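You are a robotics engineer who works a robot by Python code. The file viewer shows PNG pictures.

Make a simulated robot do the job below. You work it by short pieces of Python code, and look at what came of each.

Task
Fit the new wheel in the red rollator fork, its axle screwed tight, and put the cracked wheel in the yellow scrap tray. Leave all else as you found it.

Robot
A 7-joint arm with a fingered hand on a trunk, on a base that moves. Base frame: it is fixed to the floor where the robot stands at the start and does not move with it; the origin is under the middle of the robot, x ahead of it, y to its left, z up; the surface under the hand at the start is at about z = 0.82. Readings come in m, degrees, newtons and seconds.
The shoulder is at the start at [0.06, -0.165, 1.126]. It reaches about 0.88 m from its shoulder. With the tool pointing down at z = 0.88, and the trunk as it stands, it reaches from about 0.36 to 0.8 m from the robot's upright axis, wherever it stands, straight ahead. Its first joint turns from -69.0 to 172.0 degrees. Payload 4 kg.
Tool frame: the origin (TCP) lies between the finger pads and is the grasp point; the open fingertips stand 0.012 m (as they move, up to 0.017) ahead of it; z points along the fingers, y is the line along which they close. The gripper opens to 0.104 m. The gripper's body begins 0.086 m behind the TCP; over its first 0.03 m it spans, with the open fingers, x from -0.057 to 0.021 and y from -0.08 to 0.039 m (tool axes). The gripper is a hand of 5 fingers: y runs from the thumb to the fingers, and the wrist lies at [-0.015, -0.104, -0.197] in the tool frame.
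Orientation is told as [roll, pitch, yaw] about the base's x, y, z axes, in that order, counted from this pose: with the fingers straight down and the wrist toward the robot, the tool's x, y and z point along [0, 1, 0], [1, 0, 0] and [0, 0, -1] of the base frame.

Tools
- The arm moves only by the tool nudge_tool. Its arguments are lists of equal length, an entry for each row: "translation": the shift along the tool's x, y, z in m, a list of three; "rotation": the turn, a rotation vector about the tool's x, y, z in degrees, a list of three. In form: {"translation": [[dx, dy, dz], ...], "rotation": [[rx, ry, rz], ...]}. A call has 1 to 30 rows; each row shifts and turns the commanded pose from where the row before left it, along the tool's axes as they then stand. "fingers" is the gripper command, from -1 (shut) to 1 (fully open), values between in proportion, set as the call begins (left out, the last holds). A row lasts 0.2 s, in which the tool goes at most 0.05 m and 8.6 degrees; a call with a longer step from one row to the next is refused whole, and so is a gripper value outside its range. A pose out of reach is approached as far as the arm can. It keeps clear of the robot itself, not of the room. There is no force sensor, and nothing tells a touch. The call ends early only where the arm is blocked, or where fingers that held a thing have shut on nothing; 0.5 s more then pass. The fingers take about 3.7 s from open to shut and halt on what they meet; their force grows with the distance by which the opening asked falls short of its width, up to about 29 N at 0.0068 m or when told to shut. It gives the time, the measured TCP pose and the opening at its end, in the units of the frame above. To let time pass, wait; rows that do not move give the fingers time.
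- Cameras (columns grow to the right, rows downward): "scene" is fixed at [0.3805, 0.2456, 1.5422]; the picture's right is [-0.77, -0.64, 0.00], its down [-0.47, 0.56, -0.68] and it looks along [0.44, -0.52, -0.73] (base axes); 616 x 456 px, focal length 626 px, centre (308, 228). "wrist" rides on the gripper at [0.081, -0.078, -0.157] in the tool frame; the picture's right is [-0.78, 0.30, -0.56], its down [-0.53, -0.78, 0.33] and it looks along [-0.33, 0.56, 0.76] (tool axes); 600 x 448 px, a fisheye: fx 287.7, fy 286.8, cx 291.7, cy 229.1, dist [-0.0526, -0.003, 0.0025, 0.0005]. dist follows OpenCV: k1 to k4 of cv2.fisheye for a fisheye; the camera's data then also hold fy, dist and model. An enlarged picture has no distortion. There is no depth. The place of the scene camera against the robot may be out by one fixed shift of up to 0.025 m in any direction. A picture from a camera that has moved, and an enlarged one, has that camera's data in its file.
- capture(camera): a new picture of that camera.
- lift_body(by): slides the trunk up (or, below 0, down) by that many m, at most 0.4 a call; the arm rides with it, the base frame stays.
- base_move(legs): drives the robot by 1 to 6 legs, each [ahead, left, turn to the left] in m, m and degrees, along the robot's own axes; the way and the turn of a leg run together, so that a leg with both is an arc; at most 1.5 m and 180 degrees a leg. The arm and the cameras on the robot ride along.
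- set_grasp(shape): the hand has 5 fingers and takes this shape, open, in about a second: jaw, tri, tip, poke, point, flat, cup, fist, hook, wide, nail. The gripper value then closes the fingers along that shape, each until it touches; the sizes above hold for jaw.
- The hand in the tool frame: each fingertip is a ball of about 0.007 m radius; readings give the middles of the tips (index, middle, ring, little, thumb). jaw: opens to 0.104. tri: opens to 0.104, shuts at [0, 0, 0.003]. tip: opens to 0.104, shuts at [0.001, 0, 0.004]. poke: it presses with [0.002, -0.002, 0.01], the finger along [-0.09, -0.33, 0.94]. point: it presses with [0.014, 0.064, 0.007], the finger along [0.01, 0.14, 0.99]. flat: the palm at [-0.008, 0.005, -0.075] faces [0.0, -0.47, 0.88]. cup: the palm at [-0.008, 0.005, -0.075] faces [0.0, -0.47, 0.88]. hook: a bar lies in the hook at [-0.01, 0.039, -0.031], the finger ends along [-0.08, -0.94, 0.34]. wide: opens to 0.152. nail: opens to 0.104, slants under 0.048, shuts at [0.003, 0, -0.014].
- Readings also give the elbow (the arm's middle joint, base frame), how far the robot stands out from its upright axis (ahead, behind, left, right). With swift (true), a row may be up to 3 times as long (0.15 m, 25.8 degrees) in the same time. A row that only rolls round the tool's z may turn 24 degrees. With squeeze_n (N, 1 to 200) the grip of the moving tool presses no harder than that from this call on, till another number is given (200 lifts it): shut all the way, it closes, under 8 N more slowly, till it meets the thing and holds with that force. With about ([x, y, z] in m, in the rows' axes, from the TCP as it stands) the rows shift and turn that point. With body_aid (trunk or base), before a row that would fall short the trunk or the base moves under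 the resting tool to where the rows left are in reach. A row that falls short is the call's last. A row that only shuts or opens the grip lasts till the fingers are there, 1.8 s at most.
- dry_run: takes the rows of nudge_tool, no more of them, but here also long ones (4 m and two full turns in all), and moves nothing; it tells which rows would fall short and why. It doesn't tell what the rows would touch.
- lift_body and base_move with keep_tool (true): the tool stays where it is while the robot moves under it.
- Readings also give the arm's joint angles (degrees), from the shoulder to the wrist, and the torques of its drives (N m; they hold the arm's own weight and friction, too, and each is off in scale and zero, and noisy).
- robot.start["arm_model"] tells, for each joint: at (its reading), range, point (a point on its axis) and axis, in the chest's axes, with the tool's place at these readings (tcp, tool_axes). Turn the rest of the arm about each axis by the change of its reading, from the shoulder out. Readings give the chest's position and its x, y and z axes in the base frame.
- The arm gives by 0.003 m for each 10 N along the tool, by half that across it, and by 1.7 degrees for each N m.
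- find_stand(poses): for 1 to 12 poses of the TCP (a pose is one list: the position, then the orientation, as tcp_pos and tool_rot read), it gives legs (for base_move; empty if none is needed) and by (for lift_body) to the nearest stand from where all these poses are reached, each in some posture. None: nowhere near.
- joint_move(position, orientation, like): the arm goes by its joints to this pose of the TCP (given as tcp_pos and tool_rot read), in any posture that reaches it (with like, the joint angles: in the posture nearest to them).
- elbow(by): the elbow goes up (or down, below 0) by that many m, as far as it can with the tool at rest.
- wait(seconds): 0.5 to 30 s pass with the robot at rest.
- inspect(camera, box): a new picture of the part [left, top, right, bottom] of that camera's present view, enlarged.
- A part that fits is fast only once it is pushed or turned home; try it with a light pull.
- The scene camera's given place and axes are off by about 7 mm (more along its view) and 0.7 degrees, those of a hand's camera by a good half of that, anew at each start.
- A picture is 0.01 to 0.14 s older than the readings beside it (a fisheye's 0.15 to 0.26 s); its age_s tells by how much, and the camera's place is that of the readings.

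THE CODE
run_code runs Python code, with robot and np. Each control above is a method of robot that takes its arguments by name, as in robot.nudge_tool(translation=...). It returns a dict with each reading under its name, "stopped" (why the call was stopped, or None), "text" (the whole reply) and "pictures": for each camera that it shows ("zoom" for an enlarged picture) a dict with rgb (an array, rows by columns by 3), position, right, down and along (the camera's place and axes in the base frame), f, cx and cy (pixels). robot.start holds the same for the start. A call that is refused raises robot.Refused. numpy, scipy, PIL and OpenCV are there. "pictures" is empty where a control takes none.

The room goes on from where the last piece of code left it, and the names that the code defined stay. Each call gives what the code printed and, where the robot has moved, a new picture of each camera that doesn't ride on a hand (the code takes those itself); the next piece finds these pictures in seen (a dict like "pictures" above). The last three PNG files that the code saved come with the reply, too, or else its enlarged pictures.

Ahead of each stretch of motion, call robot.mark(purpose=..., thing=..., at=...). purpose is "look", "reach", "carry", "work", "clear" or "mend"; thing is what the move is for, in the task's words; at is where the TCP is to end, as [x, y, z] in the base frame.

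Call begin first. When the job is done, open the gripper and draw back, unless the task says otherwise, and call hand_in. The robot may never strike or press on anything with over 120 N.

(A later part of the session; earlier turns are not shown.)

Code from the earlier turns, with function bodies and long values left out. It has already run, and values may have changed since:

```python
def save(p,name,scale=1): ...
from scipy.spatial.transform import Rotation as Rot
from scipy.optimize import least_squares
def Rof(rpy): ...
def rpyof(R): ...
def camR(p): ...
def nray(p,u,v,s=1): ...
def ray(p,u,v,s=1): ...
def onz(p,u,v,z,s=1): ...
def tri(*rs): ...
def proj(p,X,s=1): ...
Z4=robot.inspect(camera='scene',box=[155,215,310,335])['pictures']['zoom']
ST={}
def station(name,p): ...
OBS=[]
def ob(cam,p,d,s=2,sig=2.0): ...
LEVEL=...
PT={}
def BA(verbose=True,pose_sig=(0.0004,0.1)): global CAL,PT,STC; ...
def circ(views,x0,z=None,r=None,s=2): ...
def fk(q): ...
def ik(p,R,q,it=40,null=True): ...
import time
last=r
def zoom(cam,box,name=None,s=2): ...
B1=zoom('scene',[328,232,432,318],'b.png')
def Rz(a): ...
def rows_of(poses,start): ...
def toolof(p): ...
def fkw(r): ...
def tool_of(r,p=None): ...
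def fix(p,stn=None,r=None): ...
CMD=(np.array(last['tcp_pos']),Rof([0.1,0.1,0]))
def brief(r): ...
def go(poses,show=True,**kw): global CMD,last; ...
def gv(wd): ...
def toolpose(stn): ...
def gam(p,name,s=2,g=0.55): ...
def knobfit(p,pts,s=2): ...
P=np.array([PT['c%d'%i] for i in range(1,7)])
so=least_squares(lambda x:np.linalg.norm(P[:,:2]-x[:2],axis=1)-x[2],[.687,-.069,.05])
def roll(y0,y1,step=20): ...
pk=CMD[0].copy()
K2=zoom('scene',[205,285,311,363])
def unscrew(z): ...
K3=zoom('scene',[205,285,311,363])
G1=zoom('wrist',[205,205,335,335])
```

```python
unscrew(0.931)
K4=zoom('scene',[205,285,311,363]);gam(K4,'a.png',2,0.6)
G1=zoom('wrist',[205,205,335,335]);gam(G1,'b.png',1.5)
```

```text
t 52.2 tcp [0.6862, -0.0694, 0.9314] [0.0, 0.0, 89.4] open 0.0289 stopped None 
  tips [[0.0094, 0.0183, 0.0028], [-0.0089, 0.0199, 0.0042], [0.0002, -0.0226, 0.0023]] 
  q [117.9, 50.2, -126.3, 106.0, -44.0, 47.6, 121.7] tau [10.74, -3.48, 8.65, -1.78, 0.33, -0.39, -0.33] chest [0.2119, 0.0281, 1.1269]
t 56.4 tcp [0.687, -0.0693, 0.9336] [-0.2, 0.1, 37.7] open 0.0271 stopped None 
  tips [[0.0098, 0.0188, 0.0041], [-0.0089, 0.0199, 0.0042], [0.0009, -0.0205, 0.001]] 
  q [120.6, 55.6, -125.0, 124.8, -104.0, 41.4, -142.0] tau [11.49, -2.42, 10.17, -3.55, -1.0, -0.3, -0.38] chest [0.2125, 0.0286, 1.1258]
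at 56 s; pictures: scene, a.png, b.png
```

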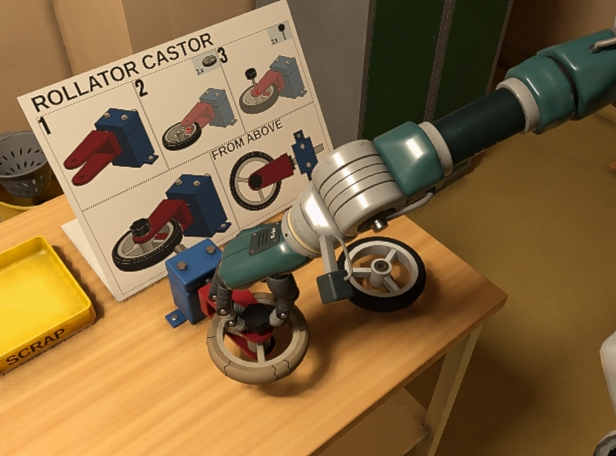

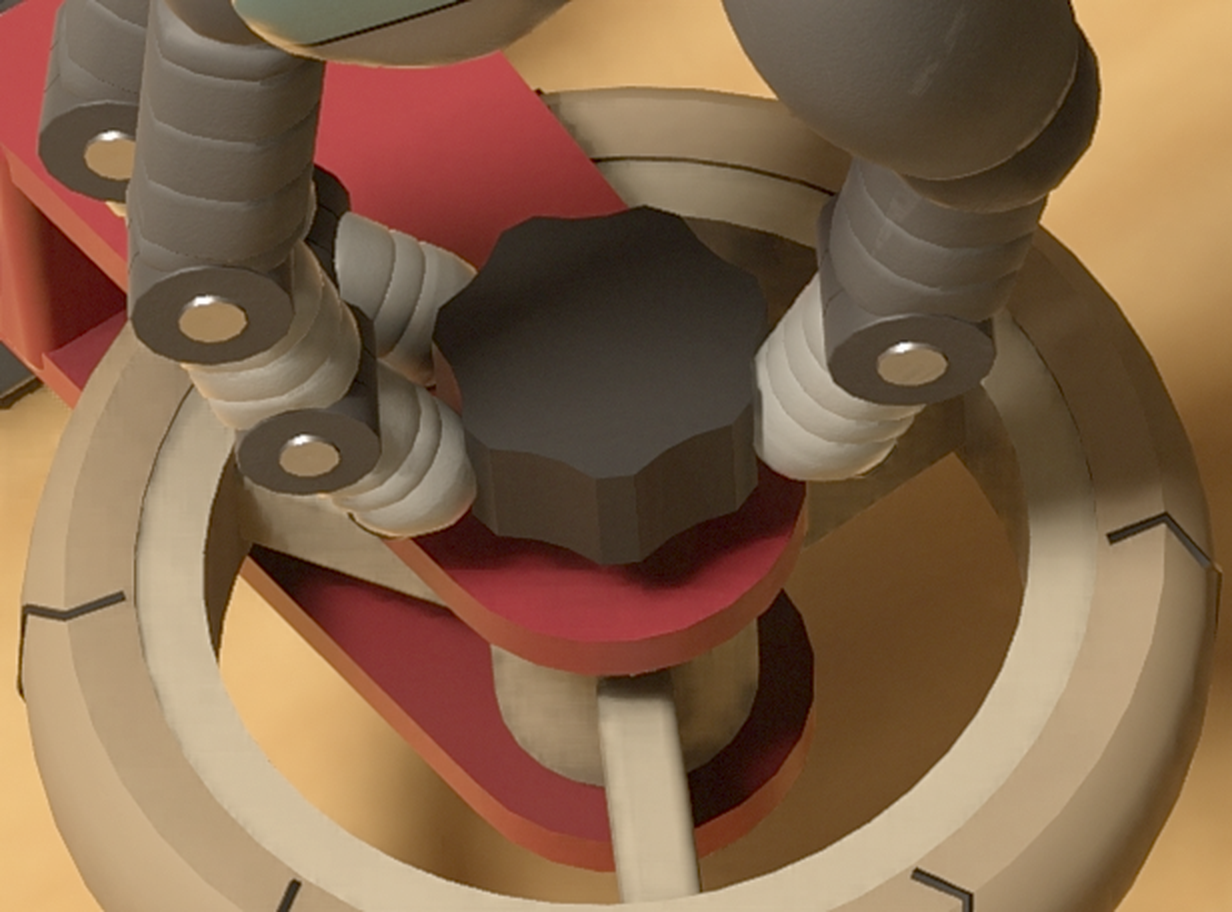

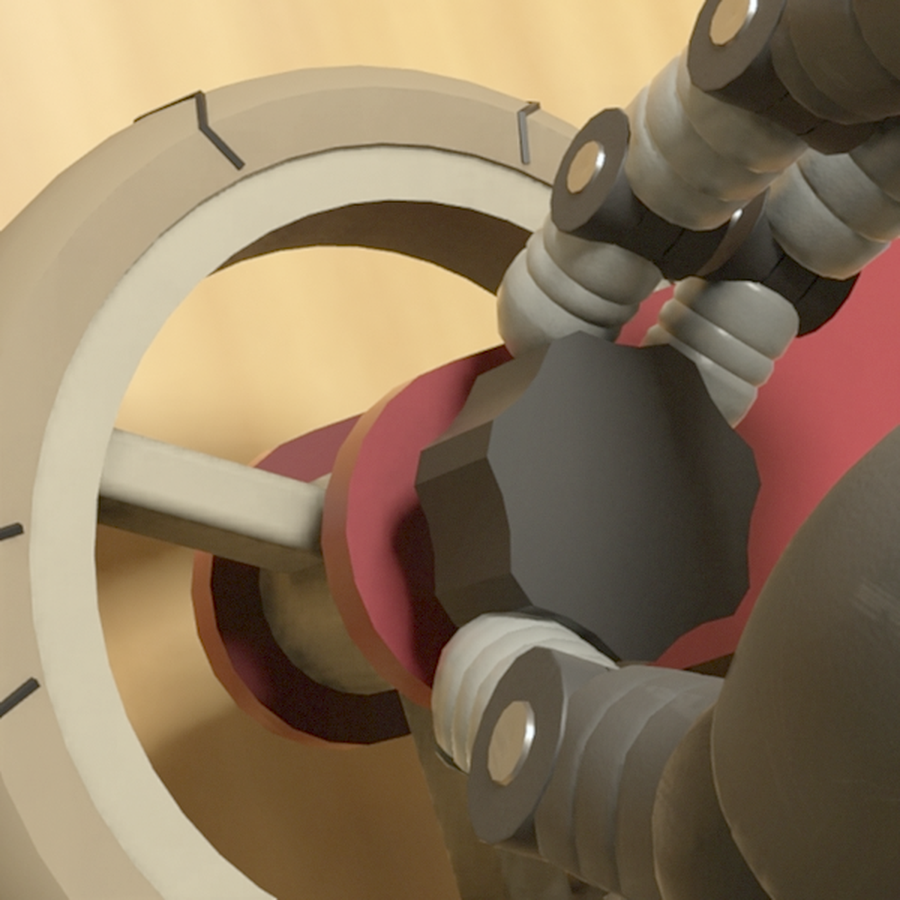

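```python
unscrew(0.932)
K5=zoom('scene',[205,285,311,363]);gam(K5,'a.png',2,0.6)
G1=zoom('wrist',[205,205,335,335]);gam(G1,'b.png',1.5)
```

```text
t 63.9 tcp [0.6858, -0.0683, 0.9325] [0.0, -0.1, 89.4] open 0.0269 stopped None 
  tips [[0.0089, 0.0182, 0.0042], [-0.009, 0.0195, 0.0037], [-0.0004, -0.0218, 0.0036]] 
  q [119.2, 49.7, -127.9, 106.0, -42.6, 46.9, 120.7] tau [10.74, -2.83, 8.12, -2.61, 0.08, -0.13, -0.36] chest [0.2118, 0.0284, 1.1261]
t 68.1 tcp [0.6869, -0.0679, 0.9359] [0.2, 0.1, 37.6] open 0.0243 stopped None 
  tips [[0.0089, 0.0182, 0.0042], [-0.009, 0.0202, 0.0045], [-0.0022, -0.0219, 0.0028]] 
  q [120.8, 55.7, -124.9, 124.6, -102.9, 41.4, -142.8] tau [9.59, -2.29, 7.17, -3.17, -0.75, 0.52, -0.49] chest [0.2115, 0.0288, 1.1266]
at 68 s; pictures: scene, a.png, b.png
```

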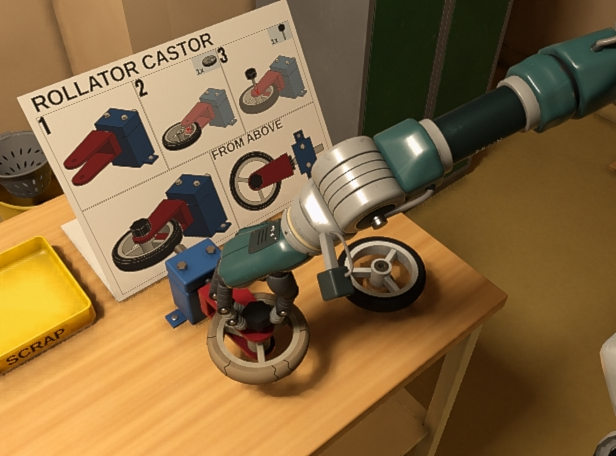

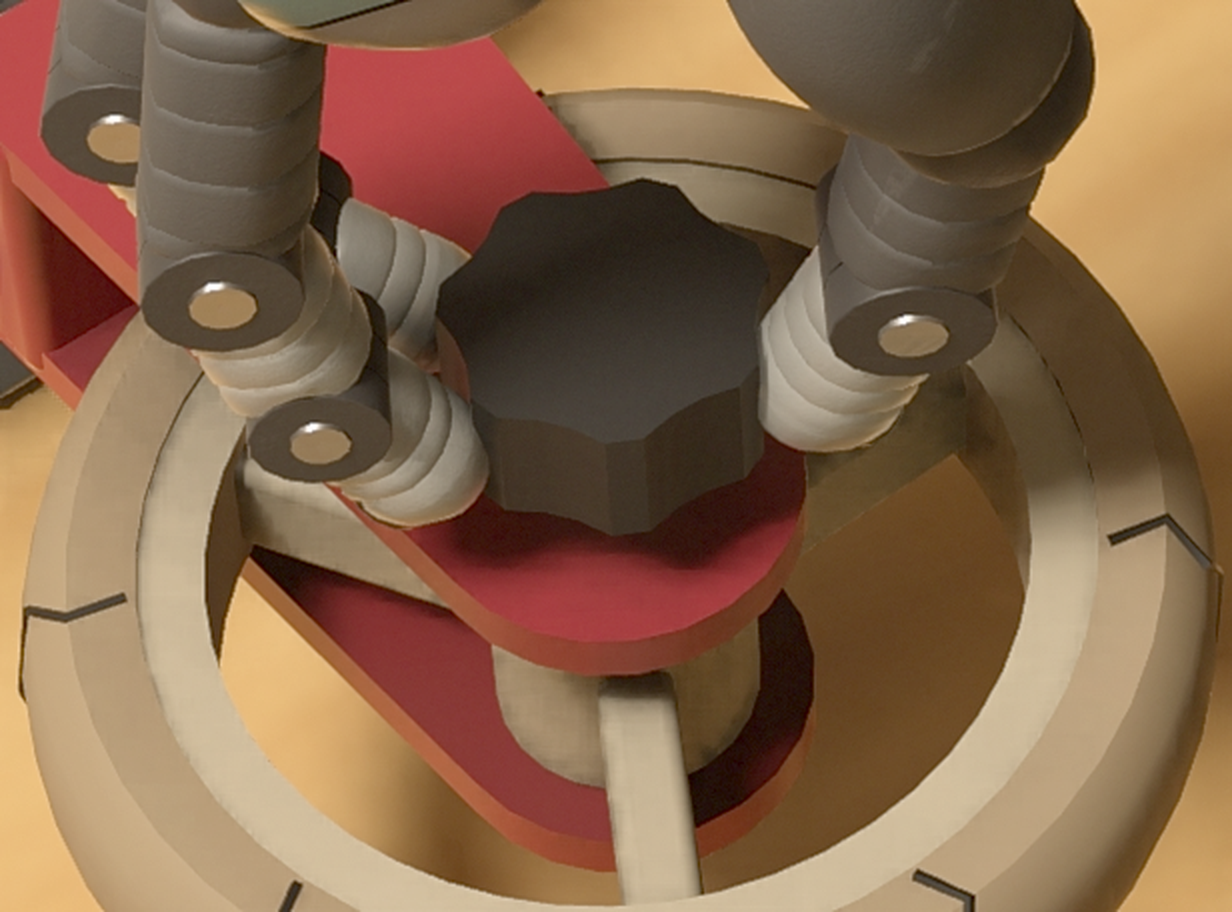

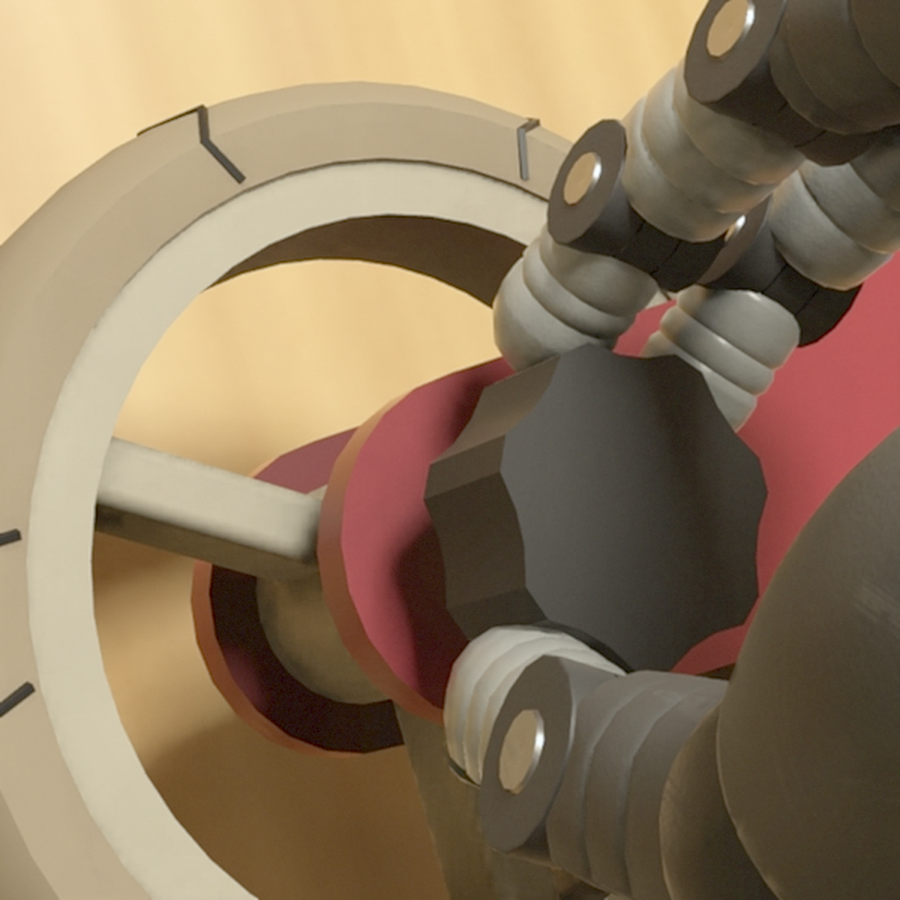

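```python
robot.mark(purpose='carry',thing='axle',at=[0.8025,-0.221,0.895])
p0,Rc=CMD
r=go([(p0+[0.0005,-0.0005,dz],Rc) for dz in (0.004,0.010,0.017,0.024,0.031,0.038,0.045,0.052,0.059,0.064,0.066)])
time.sleep(0.3)
K6=zoom('scene',[190,240,330,390]);gam(K6,'a.png',2,0.7)
G1=zoom('wrist',[190,205,340,355]);gam(G1,'b.png',2,0.7);r5=last
```

```text
t 70.6 tcp [0.6859, -0.0695, 1.0051] [0.3, 0.1, 37.5] open 0.0261 stopped None 
  tips [[0.0085, 0.0178, 0.0042], [-0.0094, 0.0192, 0.004], [-0.0002, -0.0226, 0.0033]] 
  q [128.3, 56.0, -120.6, 123.0, -89.4, 47.9, -149.4] tau [9.22, -5.81, 8.25, -2.64, -0.32, -0.44, -0.33] chest [0.2102, 0.0268, 1.1274]
at 71 s; pictures: scene, a.png, b.png
```

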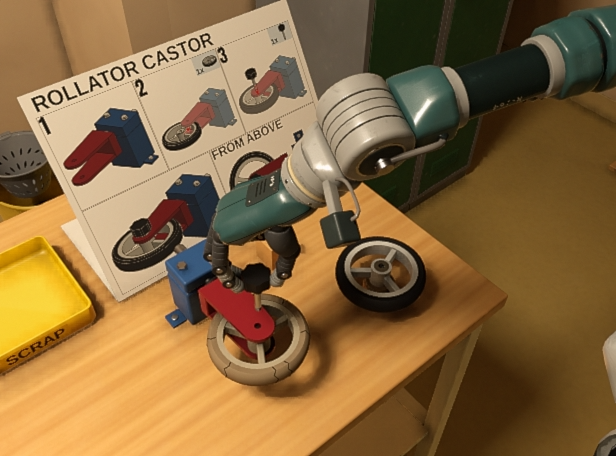

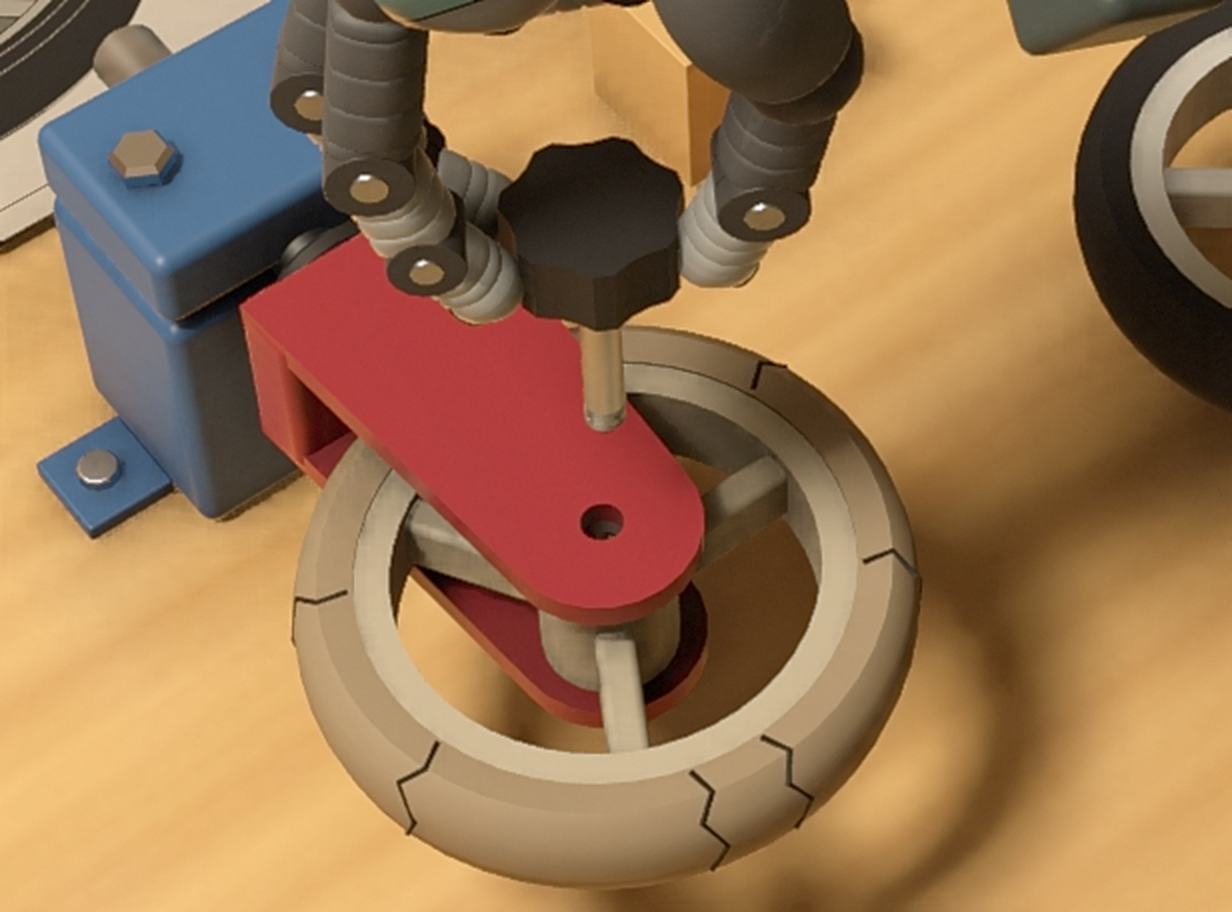

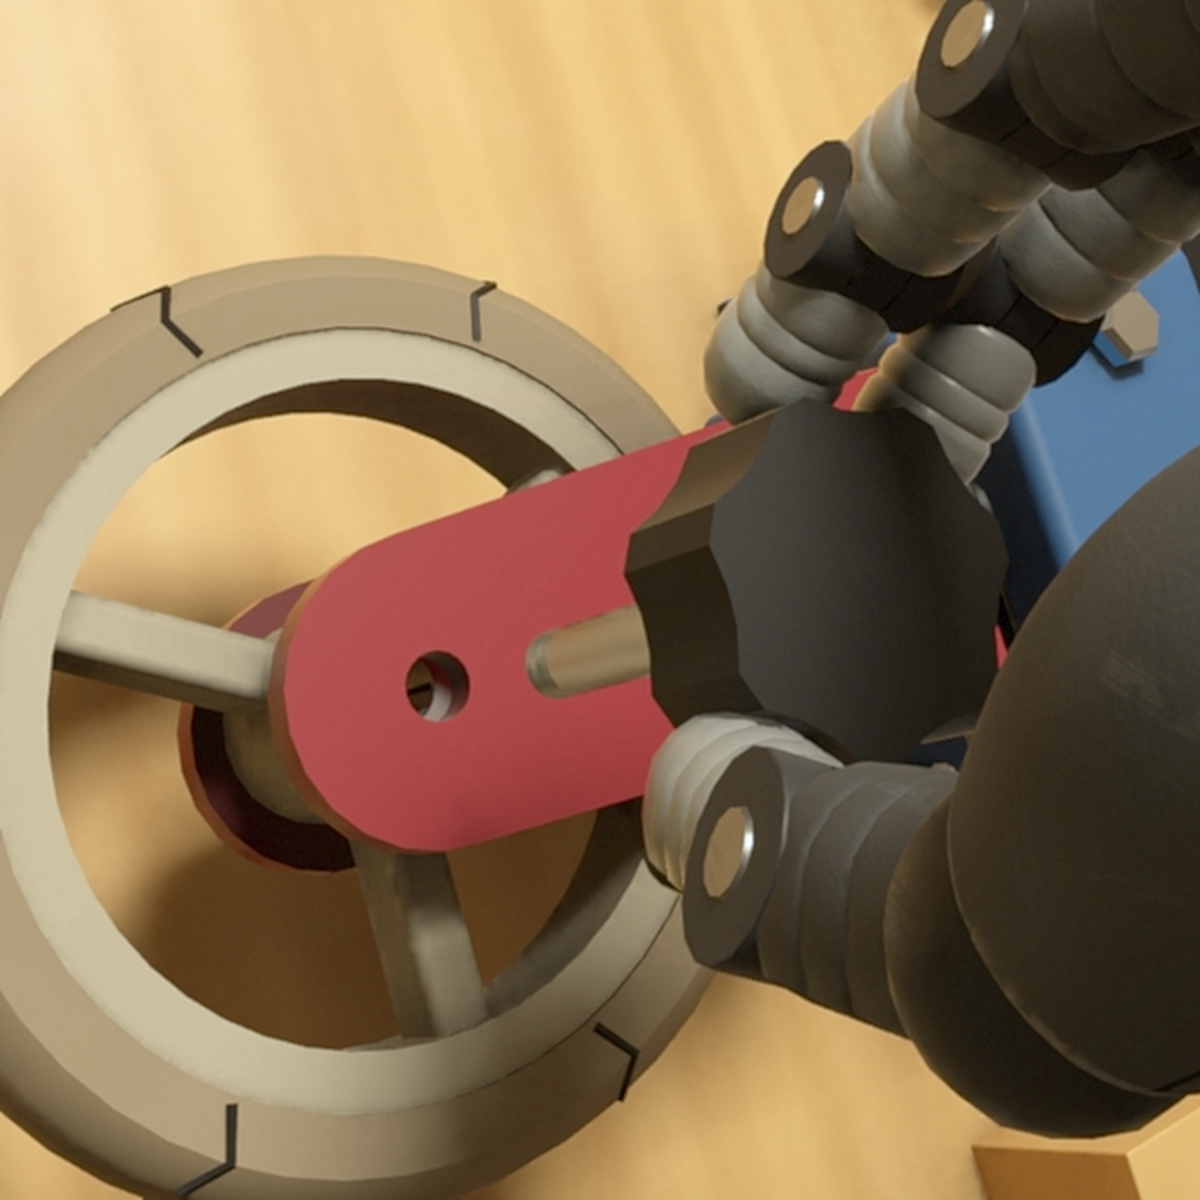

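```python
H1=zoom('scene',[207,258,310,334]);gam(H1,'a.png',2,0.7)
H2=zoom('wrist',[232,248,322,312]);gam(H2,'b.png',2,0.7)
H3=zoom('scene',[195,275,325,390]);gam(H3,'c.png',2,0.7)
```

```text
at 71 s; pictures: a.png, b.png, c.png
```

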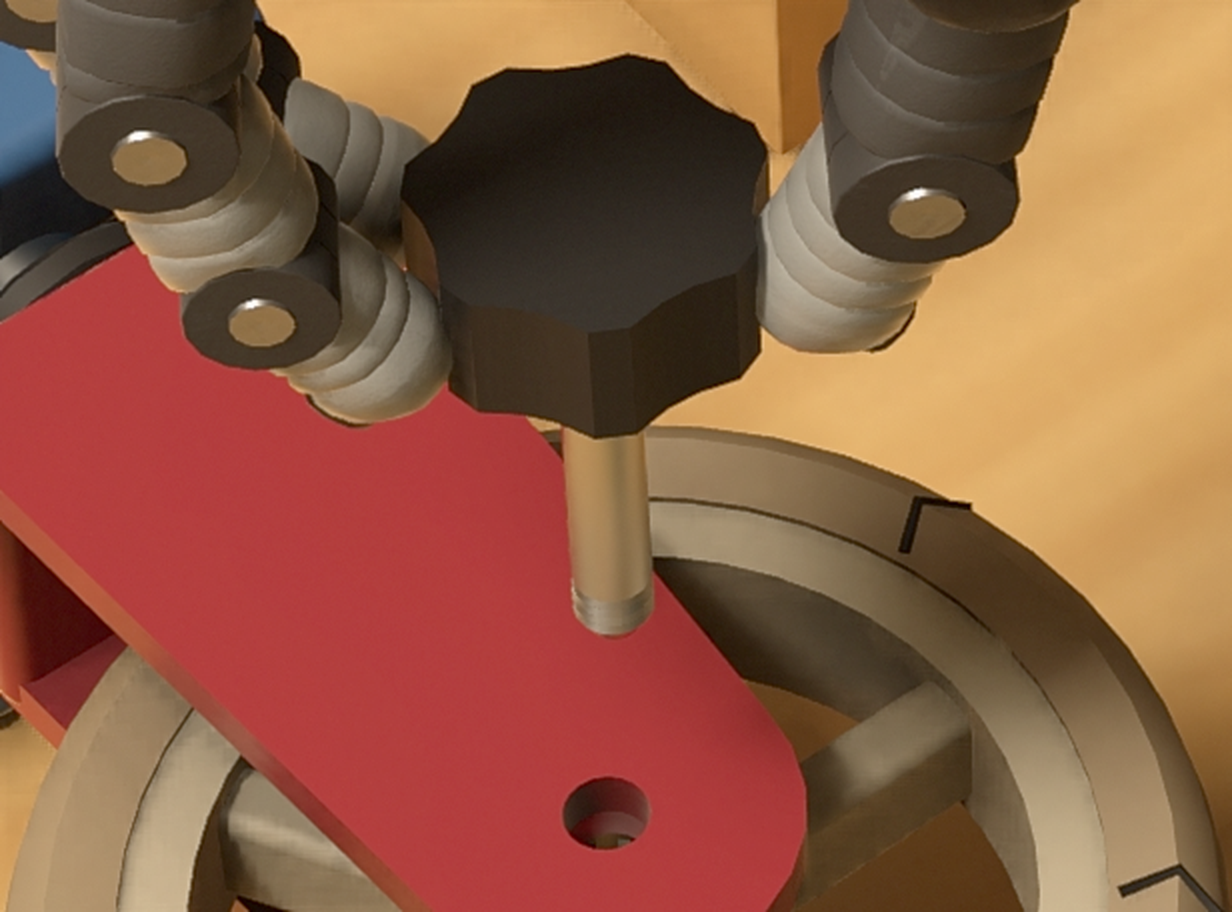

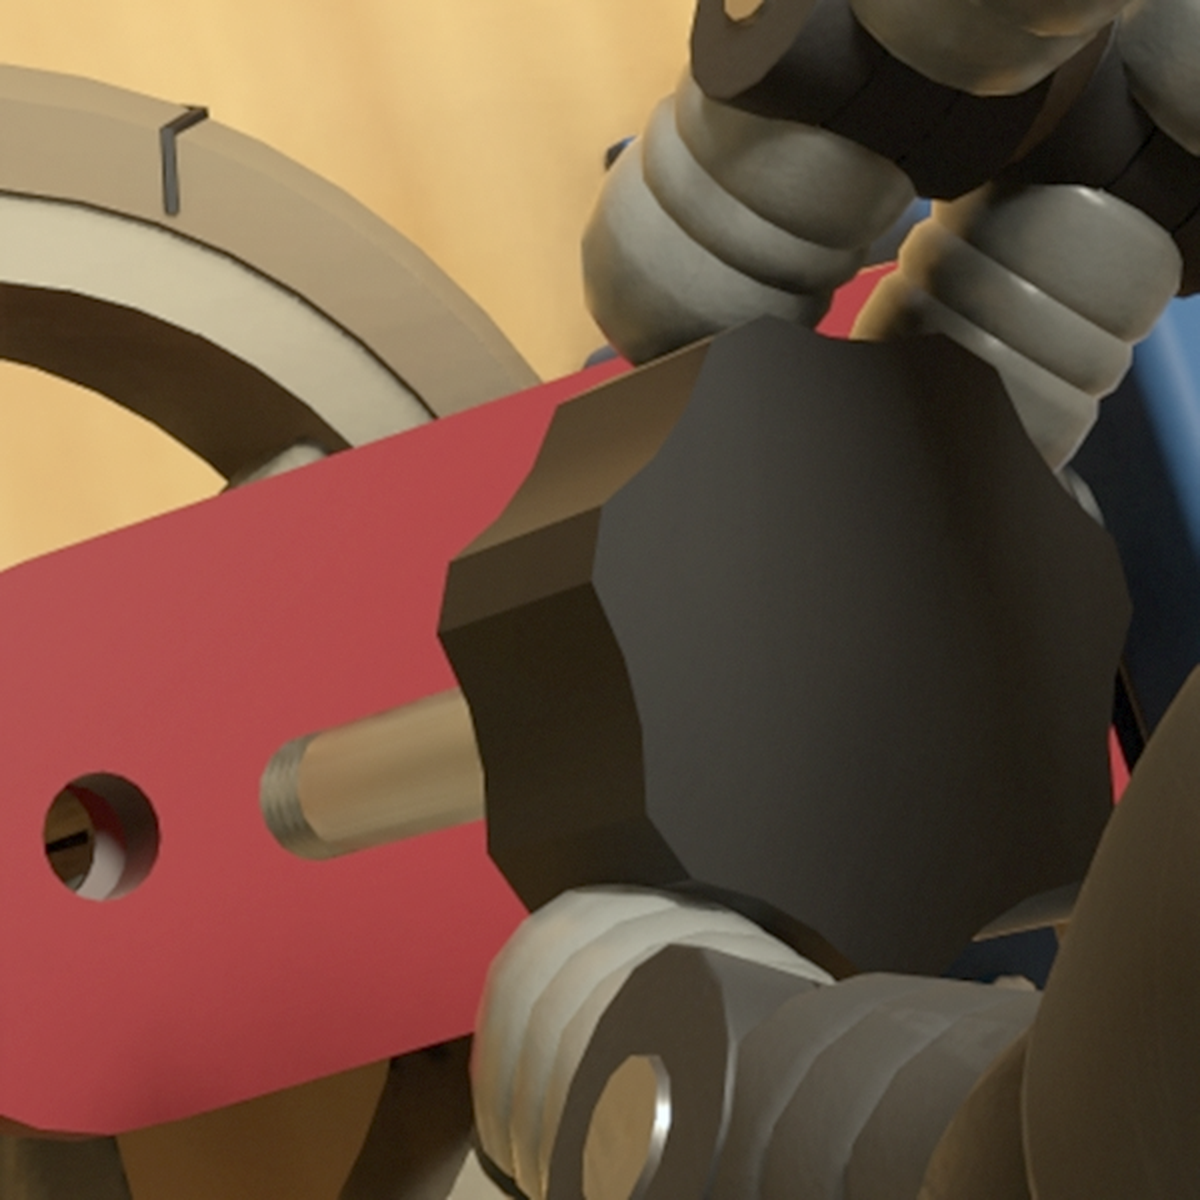

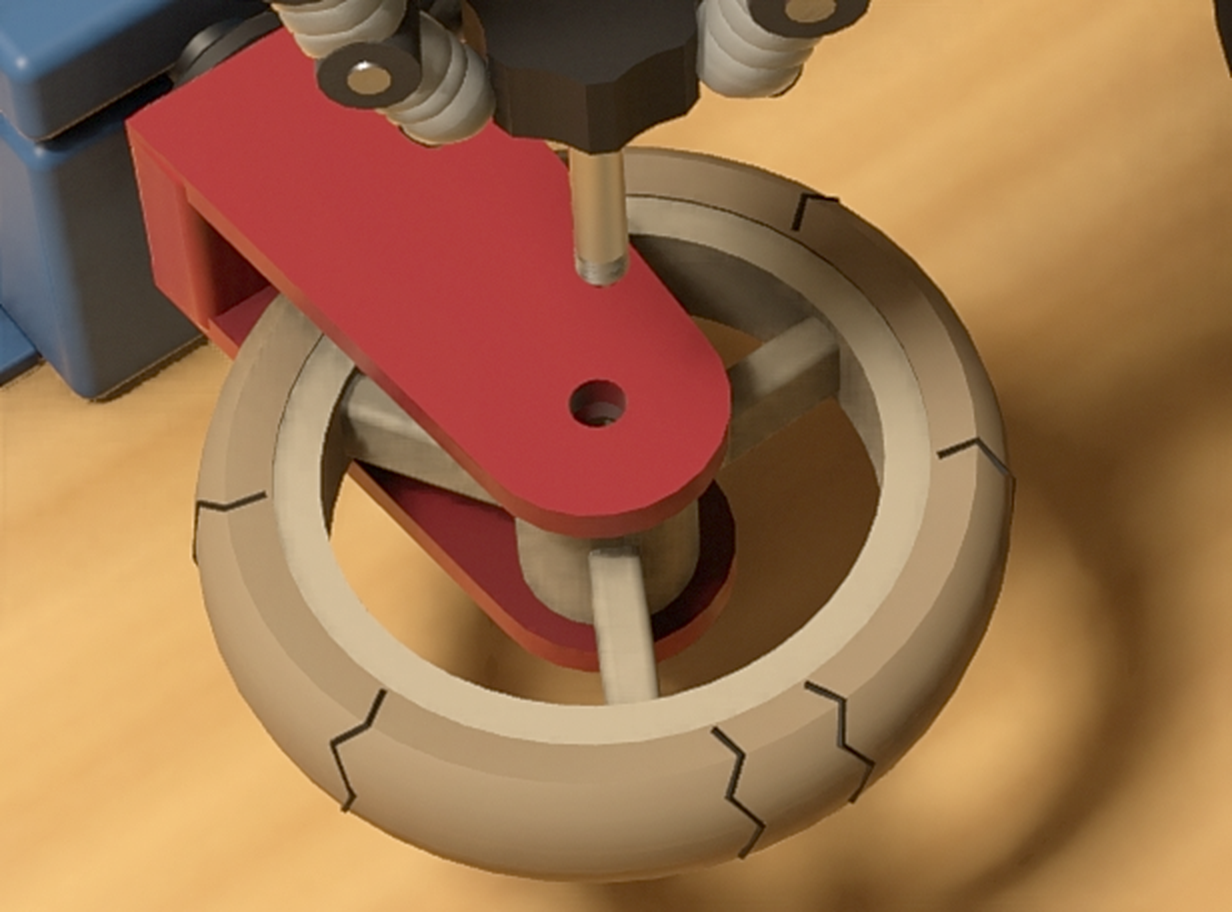

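```python
ST['s5']=tool_of(r5,H2)
ob('scene',H1,dict(fhole=(607,813),k133=(589,331),k148=(633,328),k133b=(594,437),k148b=(638,433),k184=(737,271),k184b=(740,378),k96=(471,309),k96b=(477,411),k82=(440,286),k45=(402,197),k31=(408,165),k353=(472,87),k339=(506,69),thr5=(611,569)))
ob('s5',H2,dict(fhole=(101.5,836),k133=(600,507),k148=(592,582),k133b=(449,562),k148b=(438,634),k184=(646,813),k184b=(487,850),k96=(714,337),k96b=(557,405),k82=(765,316),k45=(940,334),k31=(997,372),k353=(1112,538),k339=(1131,607),thr5=(358,785)),sig=3)
ob('scene',H3,dict(d1=(265,495),d2=(384,691),d3=(714,728),d4=(807,683),d5=(939,455),d6=(795,229)))
ob('s5',G1,dict(d1=(477,339),d2=(199,354),d5=(232,1105),d6=(597,1027),bk2=(1127,1155),bk2b=(972,1147)))
LEVEL.append(['redL','fhole'])
BA(['knob0','bkhole','nbore','redL','fhole','bk2b','c1','d1','c2','d2','c5','d5','c6','d6','k133','k133b','k148','k148b','k184','k184b','k96','k96b','k82','k45','k31','k353','k339','thr5'],pose_sig=(0.0008,0.12))
pt,Rt=toolpose('s5');print(pt,rpyof(Rt),CMD[0])
P=np.array([PT[n] for n in ['k133','k148','k184','k96','k82','k45','k31','k353','k339']]);so=least_squares(lambda x:np.linalg.norm(P[:,:2]-x[:2],axis=1)-x[2],[.687,-.069,.05]);print(so.x,P[:,2].mean())
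print('top in tool',Rt.T@(np.r_[so.x[:2],P[:,2].mean()]-pt),'thr in tool',Rt.T@(PT['thr5']-pt))
h1=fix(H1);print('hole d',np.linalg.norm(onz(h1,562,813,PT['fhole'][2],2)-onz(h1,652,813,PT['fhole'][2],2)),'shaft',np.linalg.norm(onz(h1,571,569,PT['thr5'][2],2)-onz(h1,651,569,PT['thr5'][2],2)))
z4=fix(Z4);print('block hole',np.linalg.norm(onz(z4,905,163,PT['bkhole'][2],2)-onz(z4,959,163,PT['bkhole'][2],2)))
b1=fix(B1);print('bore',np.linalg.norm(onz(b1,599,358,PT['nbore'][2],2)-onz(b1,666,359,PT['nbore'][2],2)))
```

```text
scene [-0.0119 -0.019  -0.0084] [-1.0972  0.0411  0.3873] hand [-0.0006  0.0016  0.0009] [0.194  0.2855 0.1395] sd [0.0007 0.0007 0.0007] rms 0.6217793497297972
bad []
s0 [ 0.0003 -0.0004  0.0001] [-0.0203 -0.0509  0.0043]
s1 [-0.0007 -0.      0.0006] [0.0385 0.0308 0.0212]
s2 [ 0.0015 -0.0001 -0.0003] [ 0.0075 -0.0013  0.0357]
s4 [-0.0009  0.0001  0.0004] [ 0.0256 -0.0159 -0.1309]
s5 [ 0.0001  0.0005 -0.0011] [-0.0301  0.0351  0.0083]
knob0 [ 0.6869 -0.069   0.9347] [0.0008 0.0005 0.0012]
bkhole [ 0.8012 -0.2209  0.868 ] [0.0012 0.0011 0.0014]
nbore [ 0.642  -0.2628  0.8882] [0.0011 0.0011 0.0014]
redL [ 0.7796 -0.0596  0.9158] [0.0009 0.0006 0.0011]
fhole [ 0.6869 -0.0689  0.9159] [0.0007 0.0005 0.0011]
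bk2b [ 0.7852 -0.1981  0.8244] [0.0013 0.001  0.0017]
c1 [ 0.7204 -0.0308  0.9047] [0.0008 0.0005 0.001 ]
d1 [ 0.7187 -0.0294  0.9055] [0.0009 0.0006 0.0015]
c2 [ 0.6829 -0.0185  0.9049] [0.0007 0.0005 0.001 ]
d2 [ 0.681  -0.017   0.9056] [0.0008 0.0006 0.0014]
c5 [ 0.6487 -0.1022  0.9051] [0.0007 0.0005 0.001 ]
d5 [ 0.6469 -0.1009  0.9051] [0.0008 0.0008 0.0018]
c6 [ 0.6931 -0.1196  0.9051] [0.0007 0.0005 0.001 ]
d6 [ 0.6919 -0.1184  0.9049] [0.0011 0.0009 0.0021]
k133 [ 0.6747 -0.0601  1.0106] [0.0008 0.0006 0.0012]
k133b [ 0.6746 -0.0597  0.9957] [0.0008 0.0006 0.0012]
k148 [ 0.6723 -0.063   1.0105] [0.0008 0.0006 0.0012]
k148b [ 0.6721 -0.0626  0.9958] [0.0008 0.0006 0.0012]
k184 [ 0.6695 -0.0737  1.0107] [0.0008 0.0006 0.0012]
k184b [ 0.6694 -0.0733  0.9958] [0.0008 0.0006 0.0013]
k96 [ 0.6848 -0.0552  1.0106] [0.0008 0.0005 0.0011]
k96b [ 0.6848 -0.055   0.9955] [0.0008 0.0005 0.0012]
k82 [ 0.6888 -0.0555  1.0101] [0.0008 0.0005 0.0011]
k45 [ 0.6984 -0.0604  1.0103] [0.0009 0.0006 0.0011]
k31 [ 0.7008 -0.0636  1.0101] [0.0009 0.0006 0.0011]
k353 [ 0.7031 -0.0742  1.0099] [0.0009 0.0006 0.0012]
k339 [ 0.7022 -0.0778  1.0098] [0.0009 0.0006 0.0012]
thr5 [ 0.6859 -0.071   0.9549] [0.0008 0.0006 0.0013]
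[ 0.686 -0.069  1.004] [ 0.3121  0.1717 37.5633] [ 0.688  -0.0702  1.0025]
[ 0.6863 -0.0721  0.0169] 1.0102930696451633
top in tool [-0.0026 -0.0016 -0.0063] thr in tool [-0.0018 -0.0011  0.0491]
hole d 0.00892644757344035 shaft 0.007640530287132967
block hole 0.010317478651149787
bore 0.00855419324922876
at 71 s; pictures: none, as the robot has not moved
```

```python
from scipy.interpolate import PchipInterpolator
from scipy.spatial.transform import Slerp
def path(way,vmax=0.03,wmax=7.5,nmin=3):
    # way: list of (pos, R); smooth path from CMD with eased ends
    W=[CMD]+[(np.array(p,float),R) for p,R in way];P=np.array([w[0] for w in W]);Rs=Rot.from_matrix([w[1] for w in W])
    seg=[max(np.linalg.norm(P[i+1]-P[i])/vmax,np.degrees((Rs[i].inv()*Rs[i+1]).magnitude())/wmax,1e-3) for i in range(len(W)-1)]
    s=np.r_[0,np.cumsum(seg)];f=PchipInterpolator(s,P);g=Slerp(s,Rs)
    n=min(30,max(nmin,int(np.ceil(s[-1]+1.6))));wt=np.ones(n);wt[0]=0.55;wt[-1]=0.2;wt[-2]=min(wt[-2],0.65)
    u=np.minimum(np.cumsum(wt)/wt.sum()*s[-1],s[-1])
    return [(f(x),g(x).as_matrix()) for x in u]
def dry(poses):
    T,Ro=rows_of(poses,CMD);t=robot.dry_run(translation=T,rotation=Ro)['text'].split('\n')[0];print(t);return t.startswith('every')
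ax_top=np.array([-0.0026,-0.0016,-0.0063]);ax_thr=np.array([-0.0018,-0.0011,0.0491]);ax_d=(ax_thr-ax_top)/np.linalg.norm(ax_thr-ax_top);ax_tip=ax_thr+0.008*ax_d
def plumb(R,d):
    v=R@d;a=np.cross(v,[0,0,-1]);return Rot.from_rotvec(a/max(np.linalg.norm(a),1e-12)*np.arcsin(np.linalg.norm(a))).as_matrix()@R
Rb=plumb(Rof([0,0,25]),ax_d);pb=PT['bkhole']+[0,0,0.008]-Rb@ax_tip-np.array([-0.001,0.0012,0.001])
poses=path([((CMD[0]+pb)/2+[0,0,0.025],Rof([0,0,31])),(pb,Rb)])
if dry(poses+[(pb-[0,0,0.05],Rb)]):
    robot.mark(purpose='carry',thing='axle',at=(pb-[0,0,0.04]).tolist())
    r=go(poses);time.sleep(0.3);r6=last
    H1=zoom('scene',[222,190,325,272]);gam(H1,'a.png',2,0.7)
    H2=zoom('wrist',[200,225,330,355]);gam(H2,'b.png',2,0.7)
    wc=robot.capture(camera='wrist')['pictures']['wrist'];save(wc,'c.png',2)
```

```text
every row is in reach
t 72.9 tcp [0.8014, -0.2194, 0.934] [-0.7, 0.4, 24.5] open 0.0261 stopped None 
  tips [[0.0085, 0.0178, 0.0042], [-0.0094, 0.0192, 0.004], [-0.0002, -0.0226, 0.0033]] 
  q [114.8, 61.5, -121.7, 98.7, -88.6, 43.0, -167.2] tau [10.33, -5.6, 9.35, -1.12, -0.31, -0.65, -0.29] chest [0.2106, 0.0267, 1.1272]
at 73 s; pictures: scene, a.png, b.png, c.png
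```

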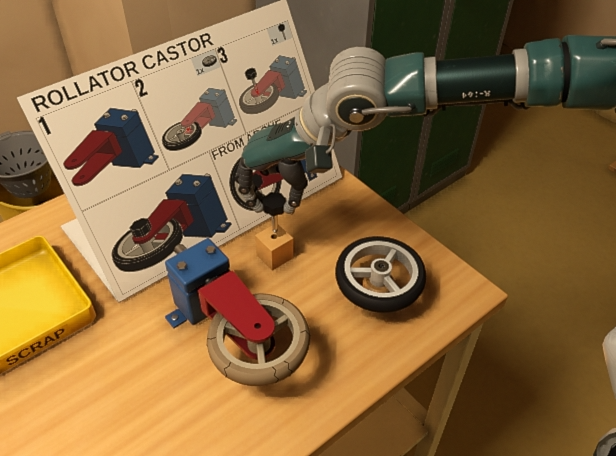

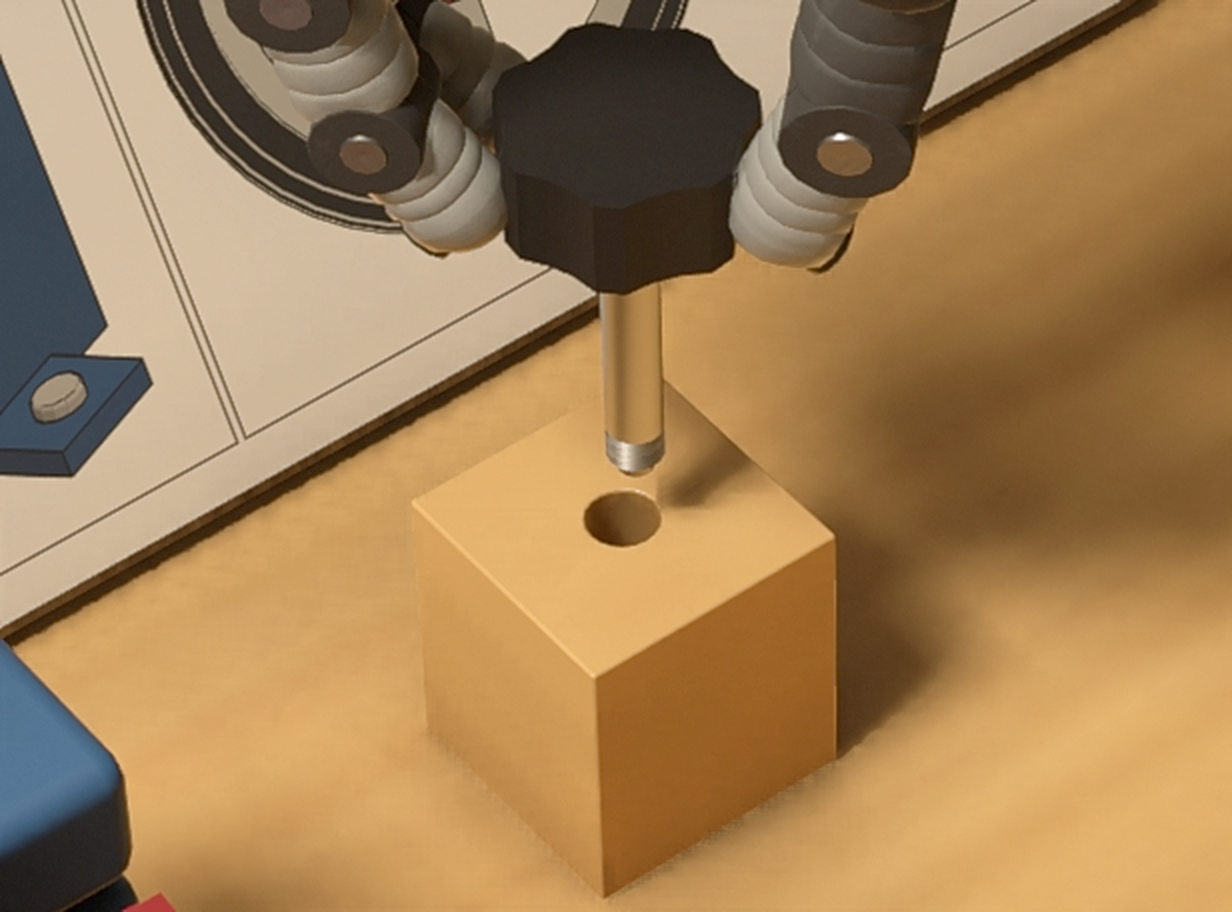

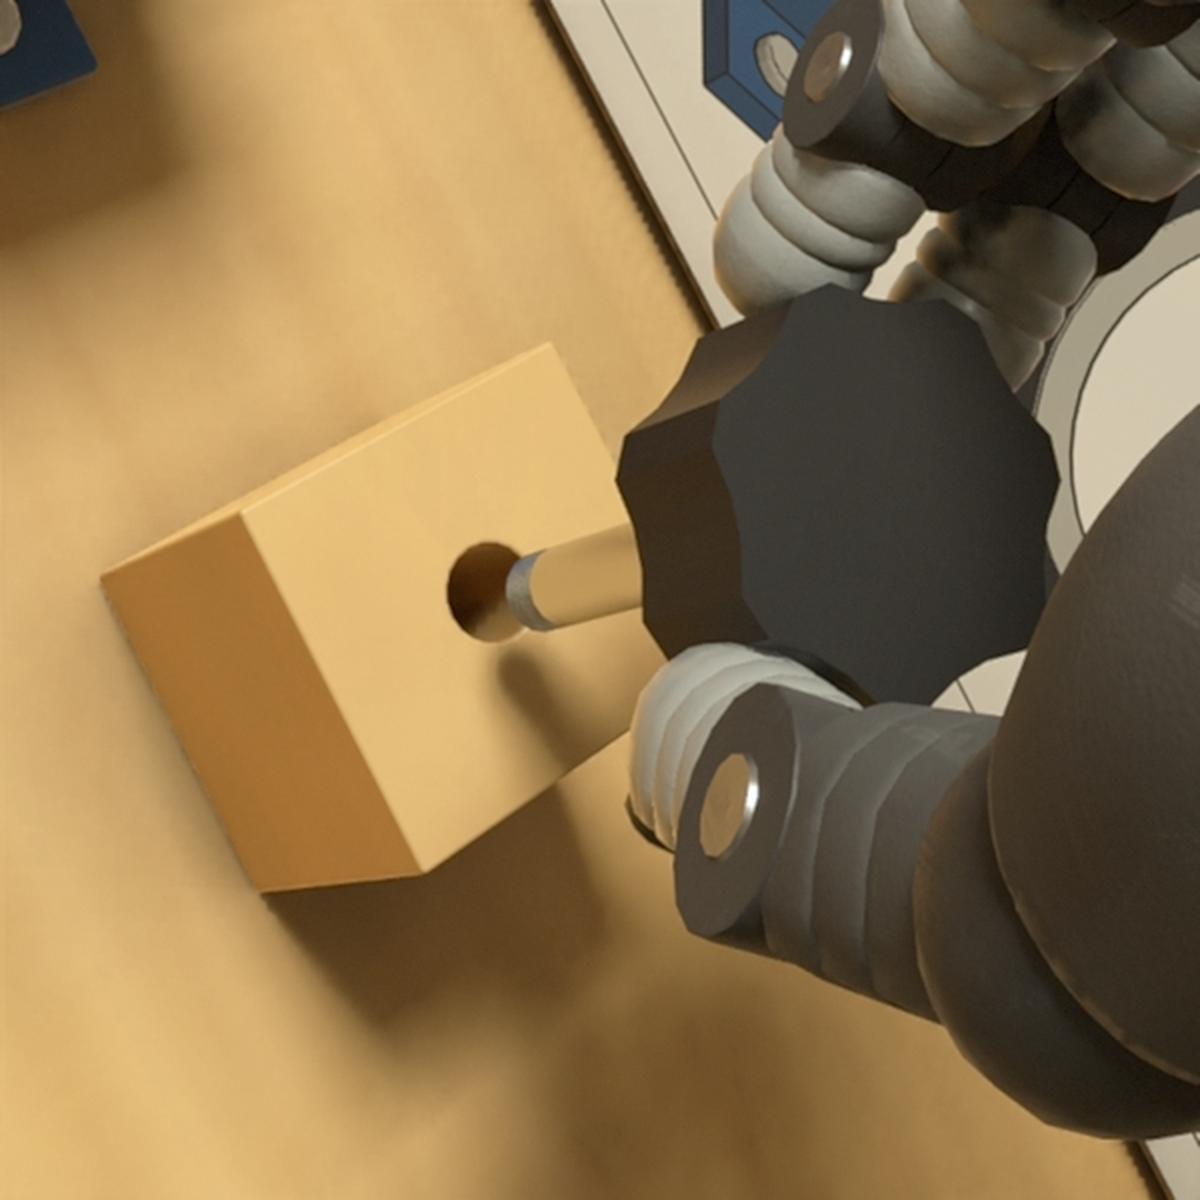

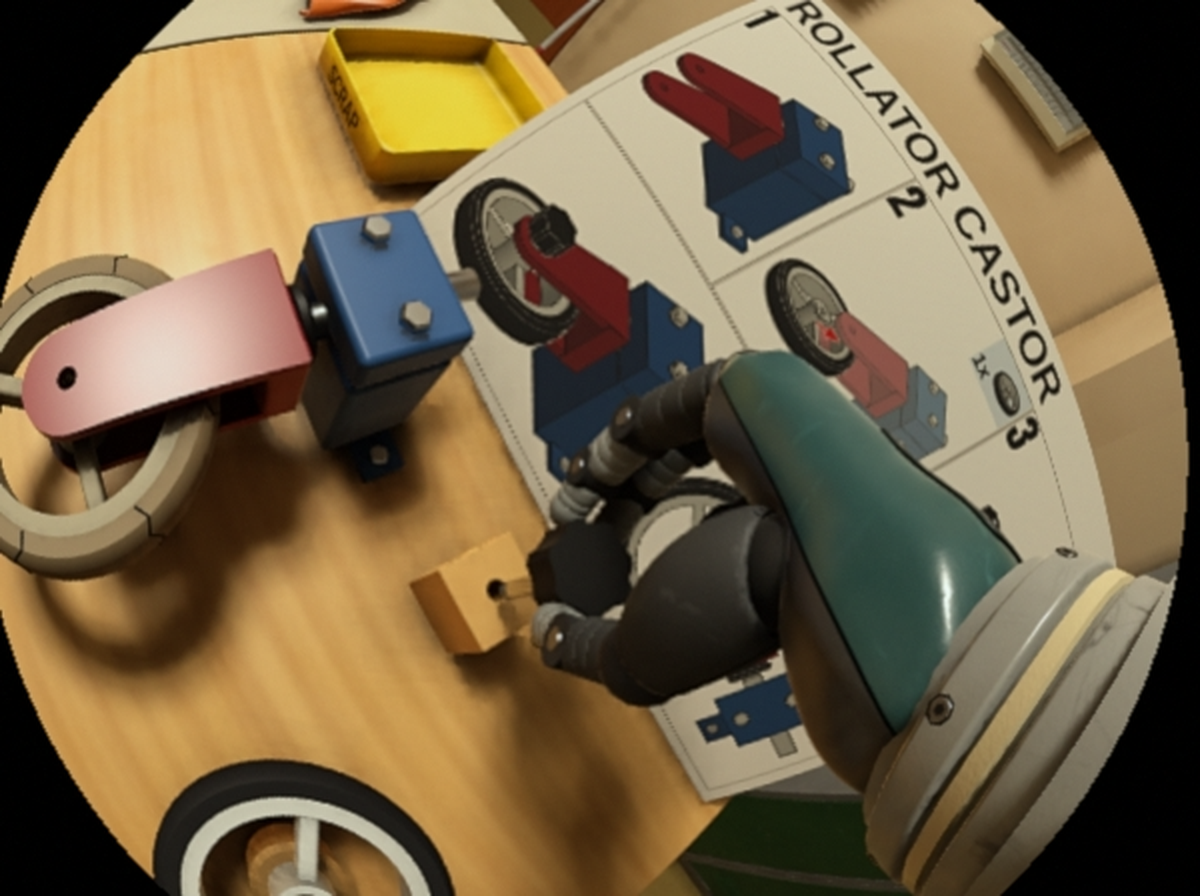

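```python
ST['s6']=tool_of(r6,H2)
ob('s6',H2,dict(bk1=(551,341),bk2=(242,512),bk3=(423,873),bk2b=(101,579),bkhole=(492,591),thr6=(569,579),m133=(720,400),m148=(713,447),m133b=(625,436),m148b=(616,480)),sig=2.5)
ob('s6',wc,dict(fhole=(66,377),redL=(273,249),redR=(313,357),boltL=(378,226),boltR=(418,314),shhole=(697,70)),sig=1.5)
ob('scene',H1,dict(thr6=(634.5,426),m133=(594,207),m148=(624,208),m133b=(596,290),m148b=(626,293),bkhole=(622.5,518)),sig=2.5)
BA(['bkhole','fhole','thr6','m133','m148','m133b','m148b'],pose_sig=(0.0008,0.12))
pt,Rt=toolpose('s6');print(pt,rpyof(Rt),CMD[0],rpyof(CMD[1]))
p5,R5=toolpose('s5');print(R5.T@(PT['thr5']-p5),Rt.T@(PT['thr6']-pt),R5.T@(PT['k133']-p5),Rt.T@(PT['m133']-pt))
print('thr by hand',pt+Rt@R5.T@(PT['thr5']-p5)-PT['bkhole'],'dir',Rt@ax_d)
```

```text
scene [-0.0131 -0.0189 -0.0067] [-1.0377  0.0325  0.4528] hand [-0.0007  0.0011  0.0005] [0.1623 0.3258 0.0474] sd [0.0006 0.0006 0.0007] rms 0.6724095341913798
bad [('s6', 'redR', np.float64(2.9))]
s0 [ 0.0001 -0.0006 -0.    ] [-0.0208 -0.0266 -0.0159]
s1 [-0.0001  0.0001  0.0006] [ 0.0487  0.0468 -0.0005]
s2 [ 0.0018 -0.0003 -0.0005] [0.0094 0.0021 0.0182]
s4 [-0.0008  0.0002  0.0002] [ 0.0245 -0.0138 -0.1442]
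s5 [ 0.0003  0.0006 -0.0012] [-0.0335  0.0306 -0.01  ]
s6 [-0.0008  0.0001  0.0008] [ 0.0149 -0.0399  0.1216]
bkhole [ 0.8021 -0.221   0.8671] [0.001  0.0007 0.0012]
fhole [ 0.6873 -0.0688  0.915 ] [0.0006 0.0005 0.0009]
thr6 [ 0.8003 -0.2216  0.8857] [0.0012 0.0008 0.0016]
m133 [ 0.7913 -0.2072  0.9414] [0.0011 0.0007 0.0014]
m148 [ 0.7884 -0.2094  0.9414] [0.0011 0.0007 0.0014]
m133b [ 0.7912 -0.207   0.9271] [0.0011 0.0007 0.0014]
m148b [ 0.7882 -0.2092  0.927 ] [0.0011 0.0007 0.0014]
[ 0.8006 -0.2193  0.9348] [-0.6891  0.4153 24.6367] [ 0.8026 -0.2192  0.932 ] [-0.8273  0.517  24.9963]
[-0.0019 -0.0011  0.0496] [-0.0013 -0.0008  0.0491] [ 0.0139 -0.0035 -0.0062] [ 0.0148 -0.0034 -0.0067]
thr by hand [-0.0018 -0.0012  0.0181] dir [ 0.0006  0.0029 -1.    ]
at 73 s; pictures: none, as the robot has not moved
```

```python
robot.mark(purpose='carry',thing='axle',at=[0.8024,-0.2184,0.893])
p0,Rc=CMD;pc=p0+[0.0018,0.0009,0]
r=go([(pc-[0,0,dz],Rc) for dz in (0.002,0.006,0.010,0.014,0.02,0.026,0.032,0.037,0.040)]);time.sleep(0.3)
H1b=zoom('scene',[222,190,325,272]);gam(H1b,'a.png',2,0.7)
H2b=zoom('wrist',[200,225,330,355]);gam(H2b,'b.png',2,0.7)
```

```text
t 74.9 tcp [0.8034, -0.218, 0.8913] [-0.8, 0.4, 24.5] open 0.0262 stopped None 
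  tips [[0.0085, 0.0178, 0.0042], [-0.0094, 0.0192, 0.004], [-0.0002, -0.0226, 0.0033]] 
  q [110.0, 60.7, -122.6, 98.3, -92.6, 38.2, -165.1] tau [10.89, -4.11, 9.69, -1.07, -0.29, -0.59, -0.29] chest [0.2108, 0.0268, 1.1272]
at 75 s; pictures: scene, a.png, b.png
```

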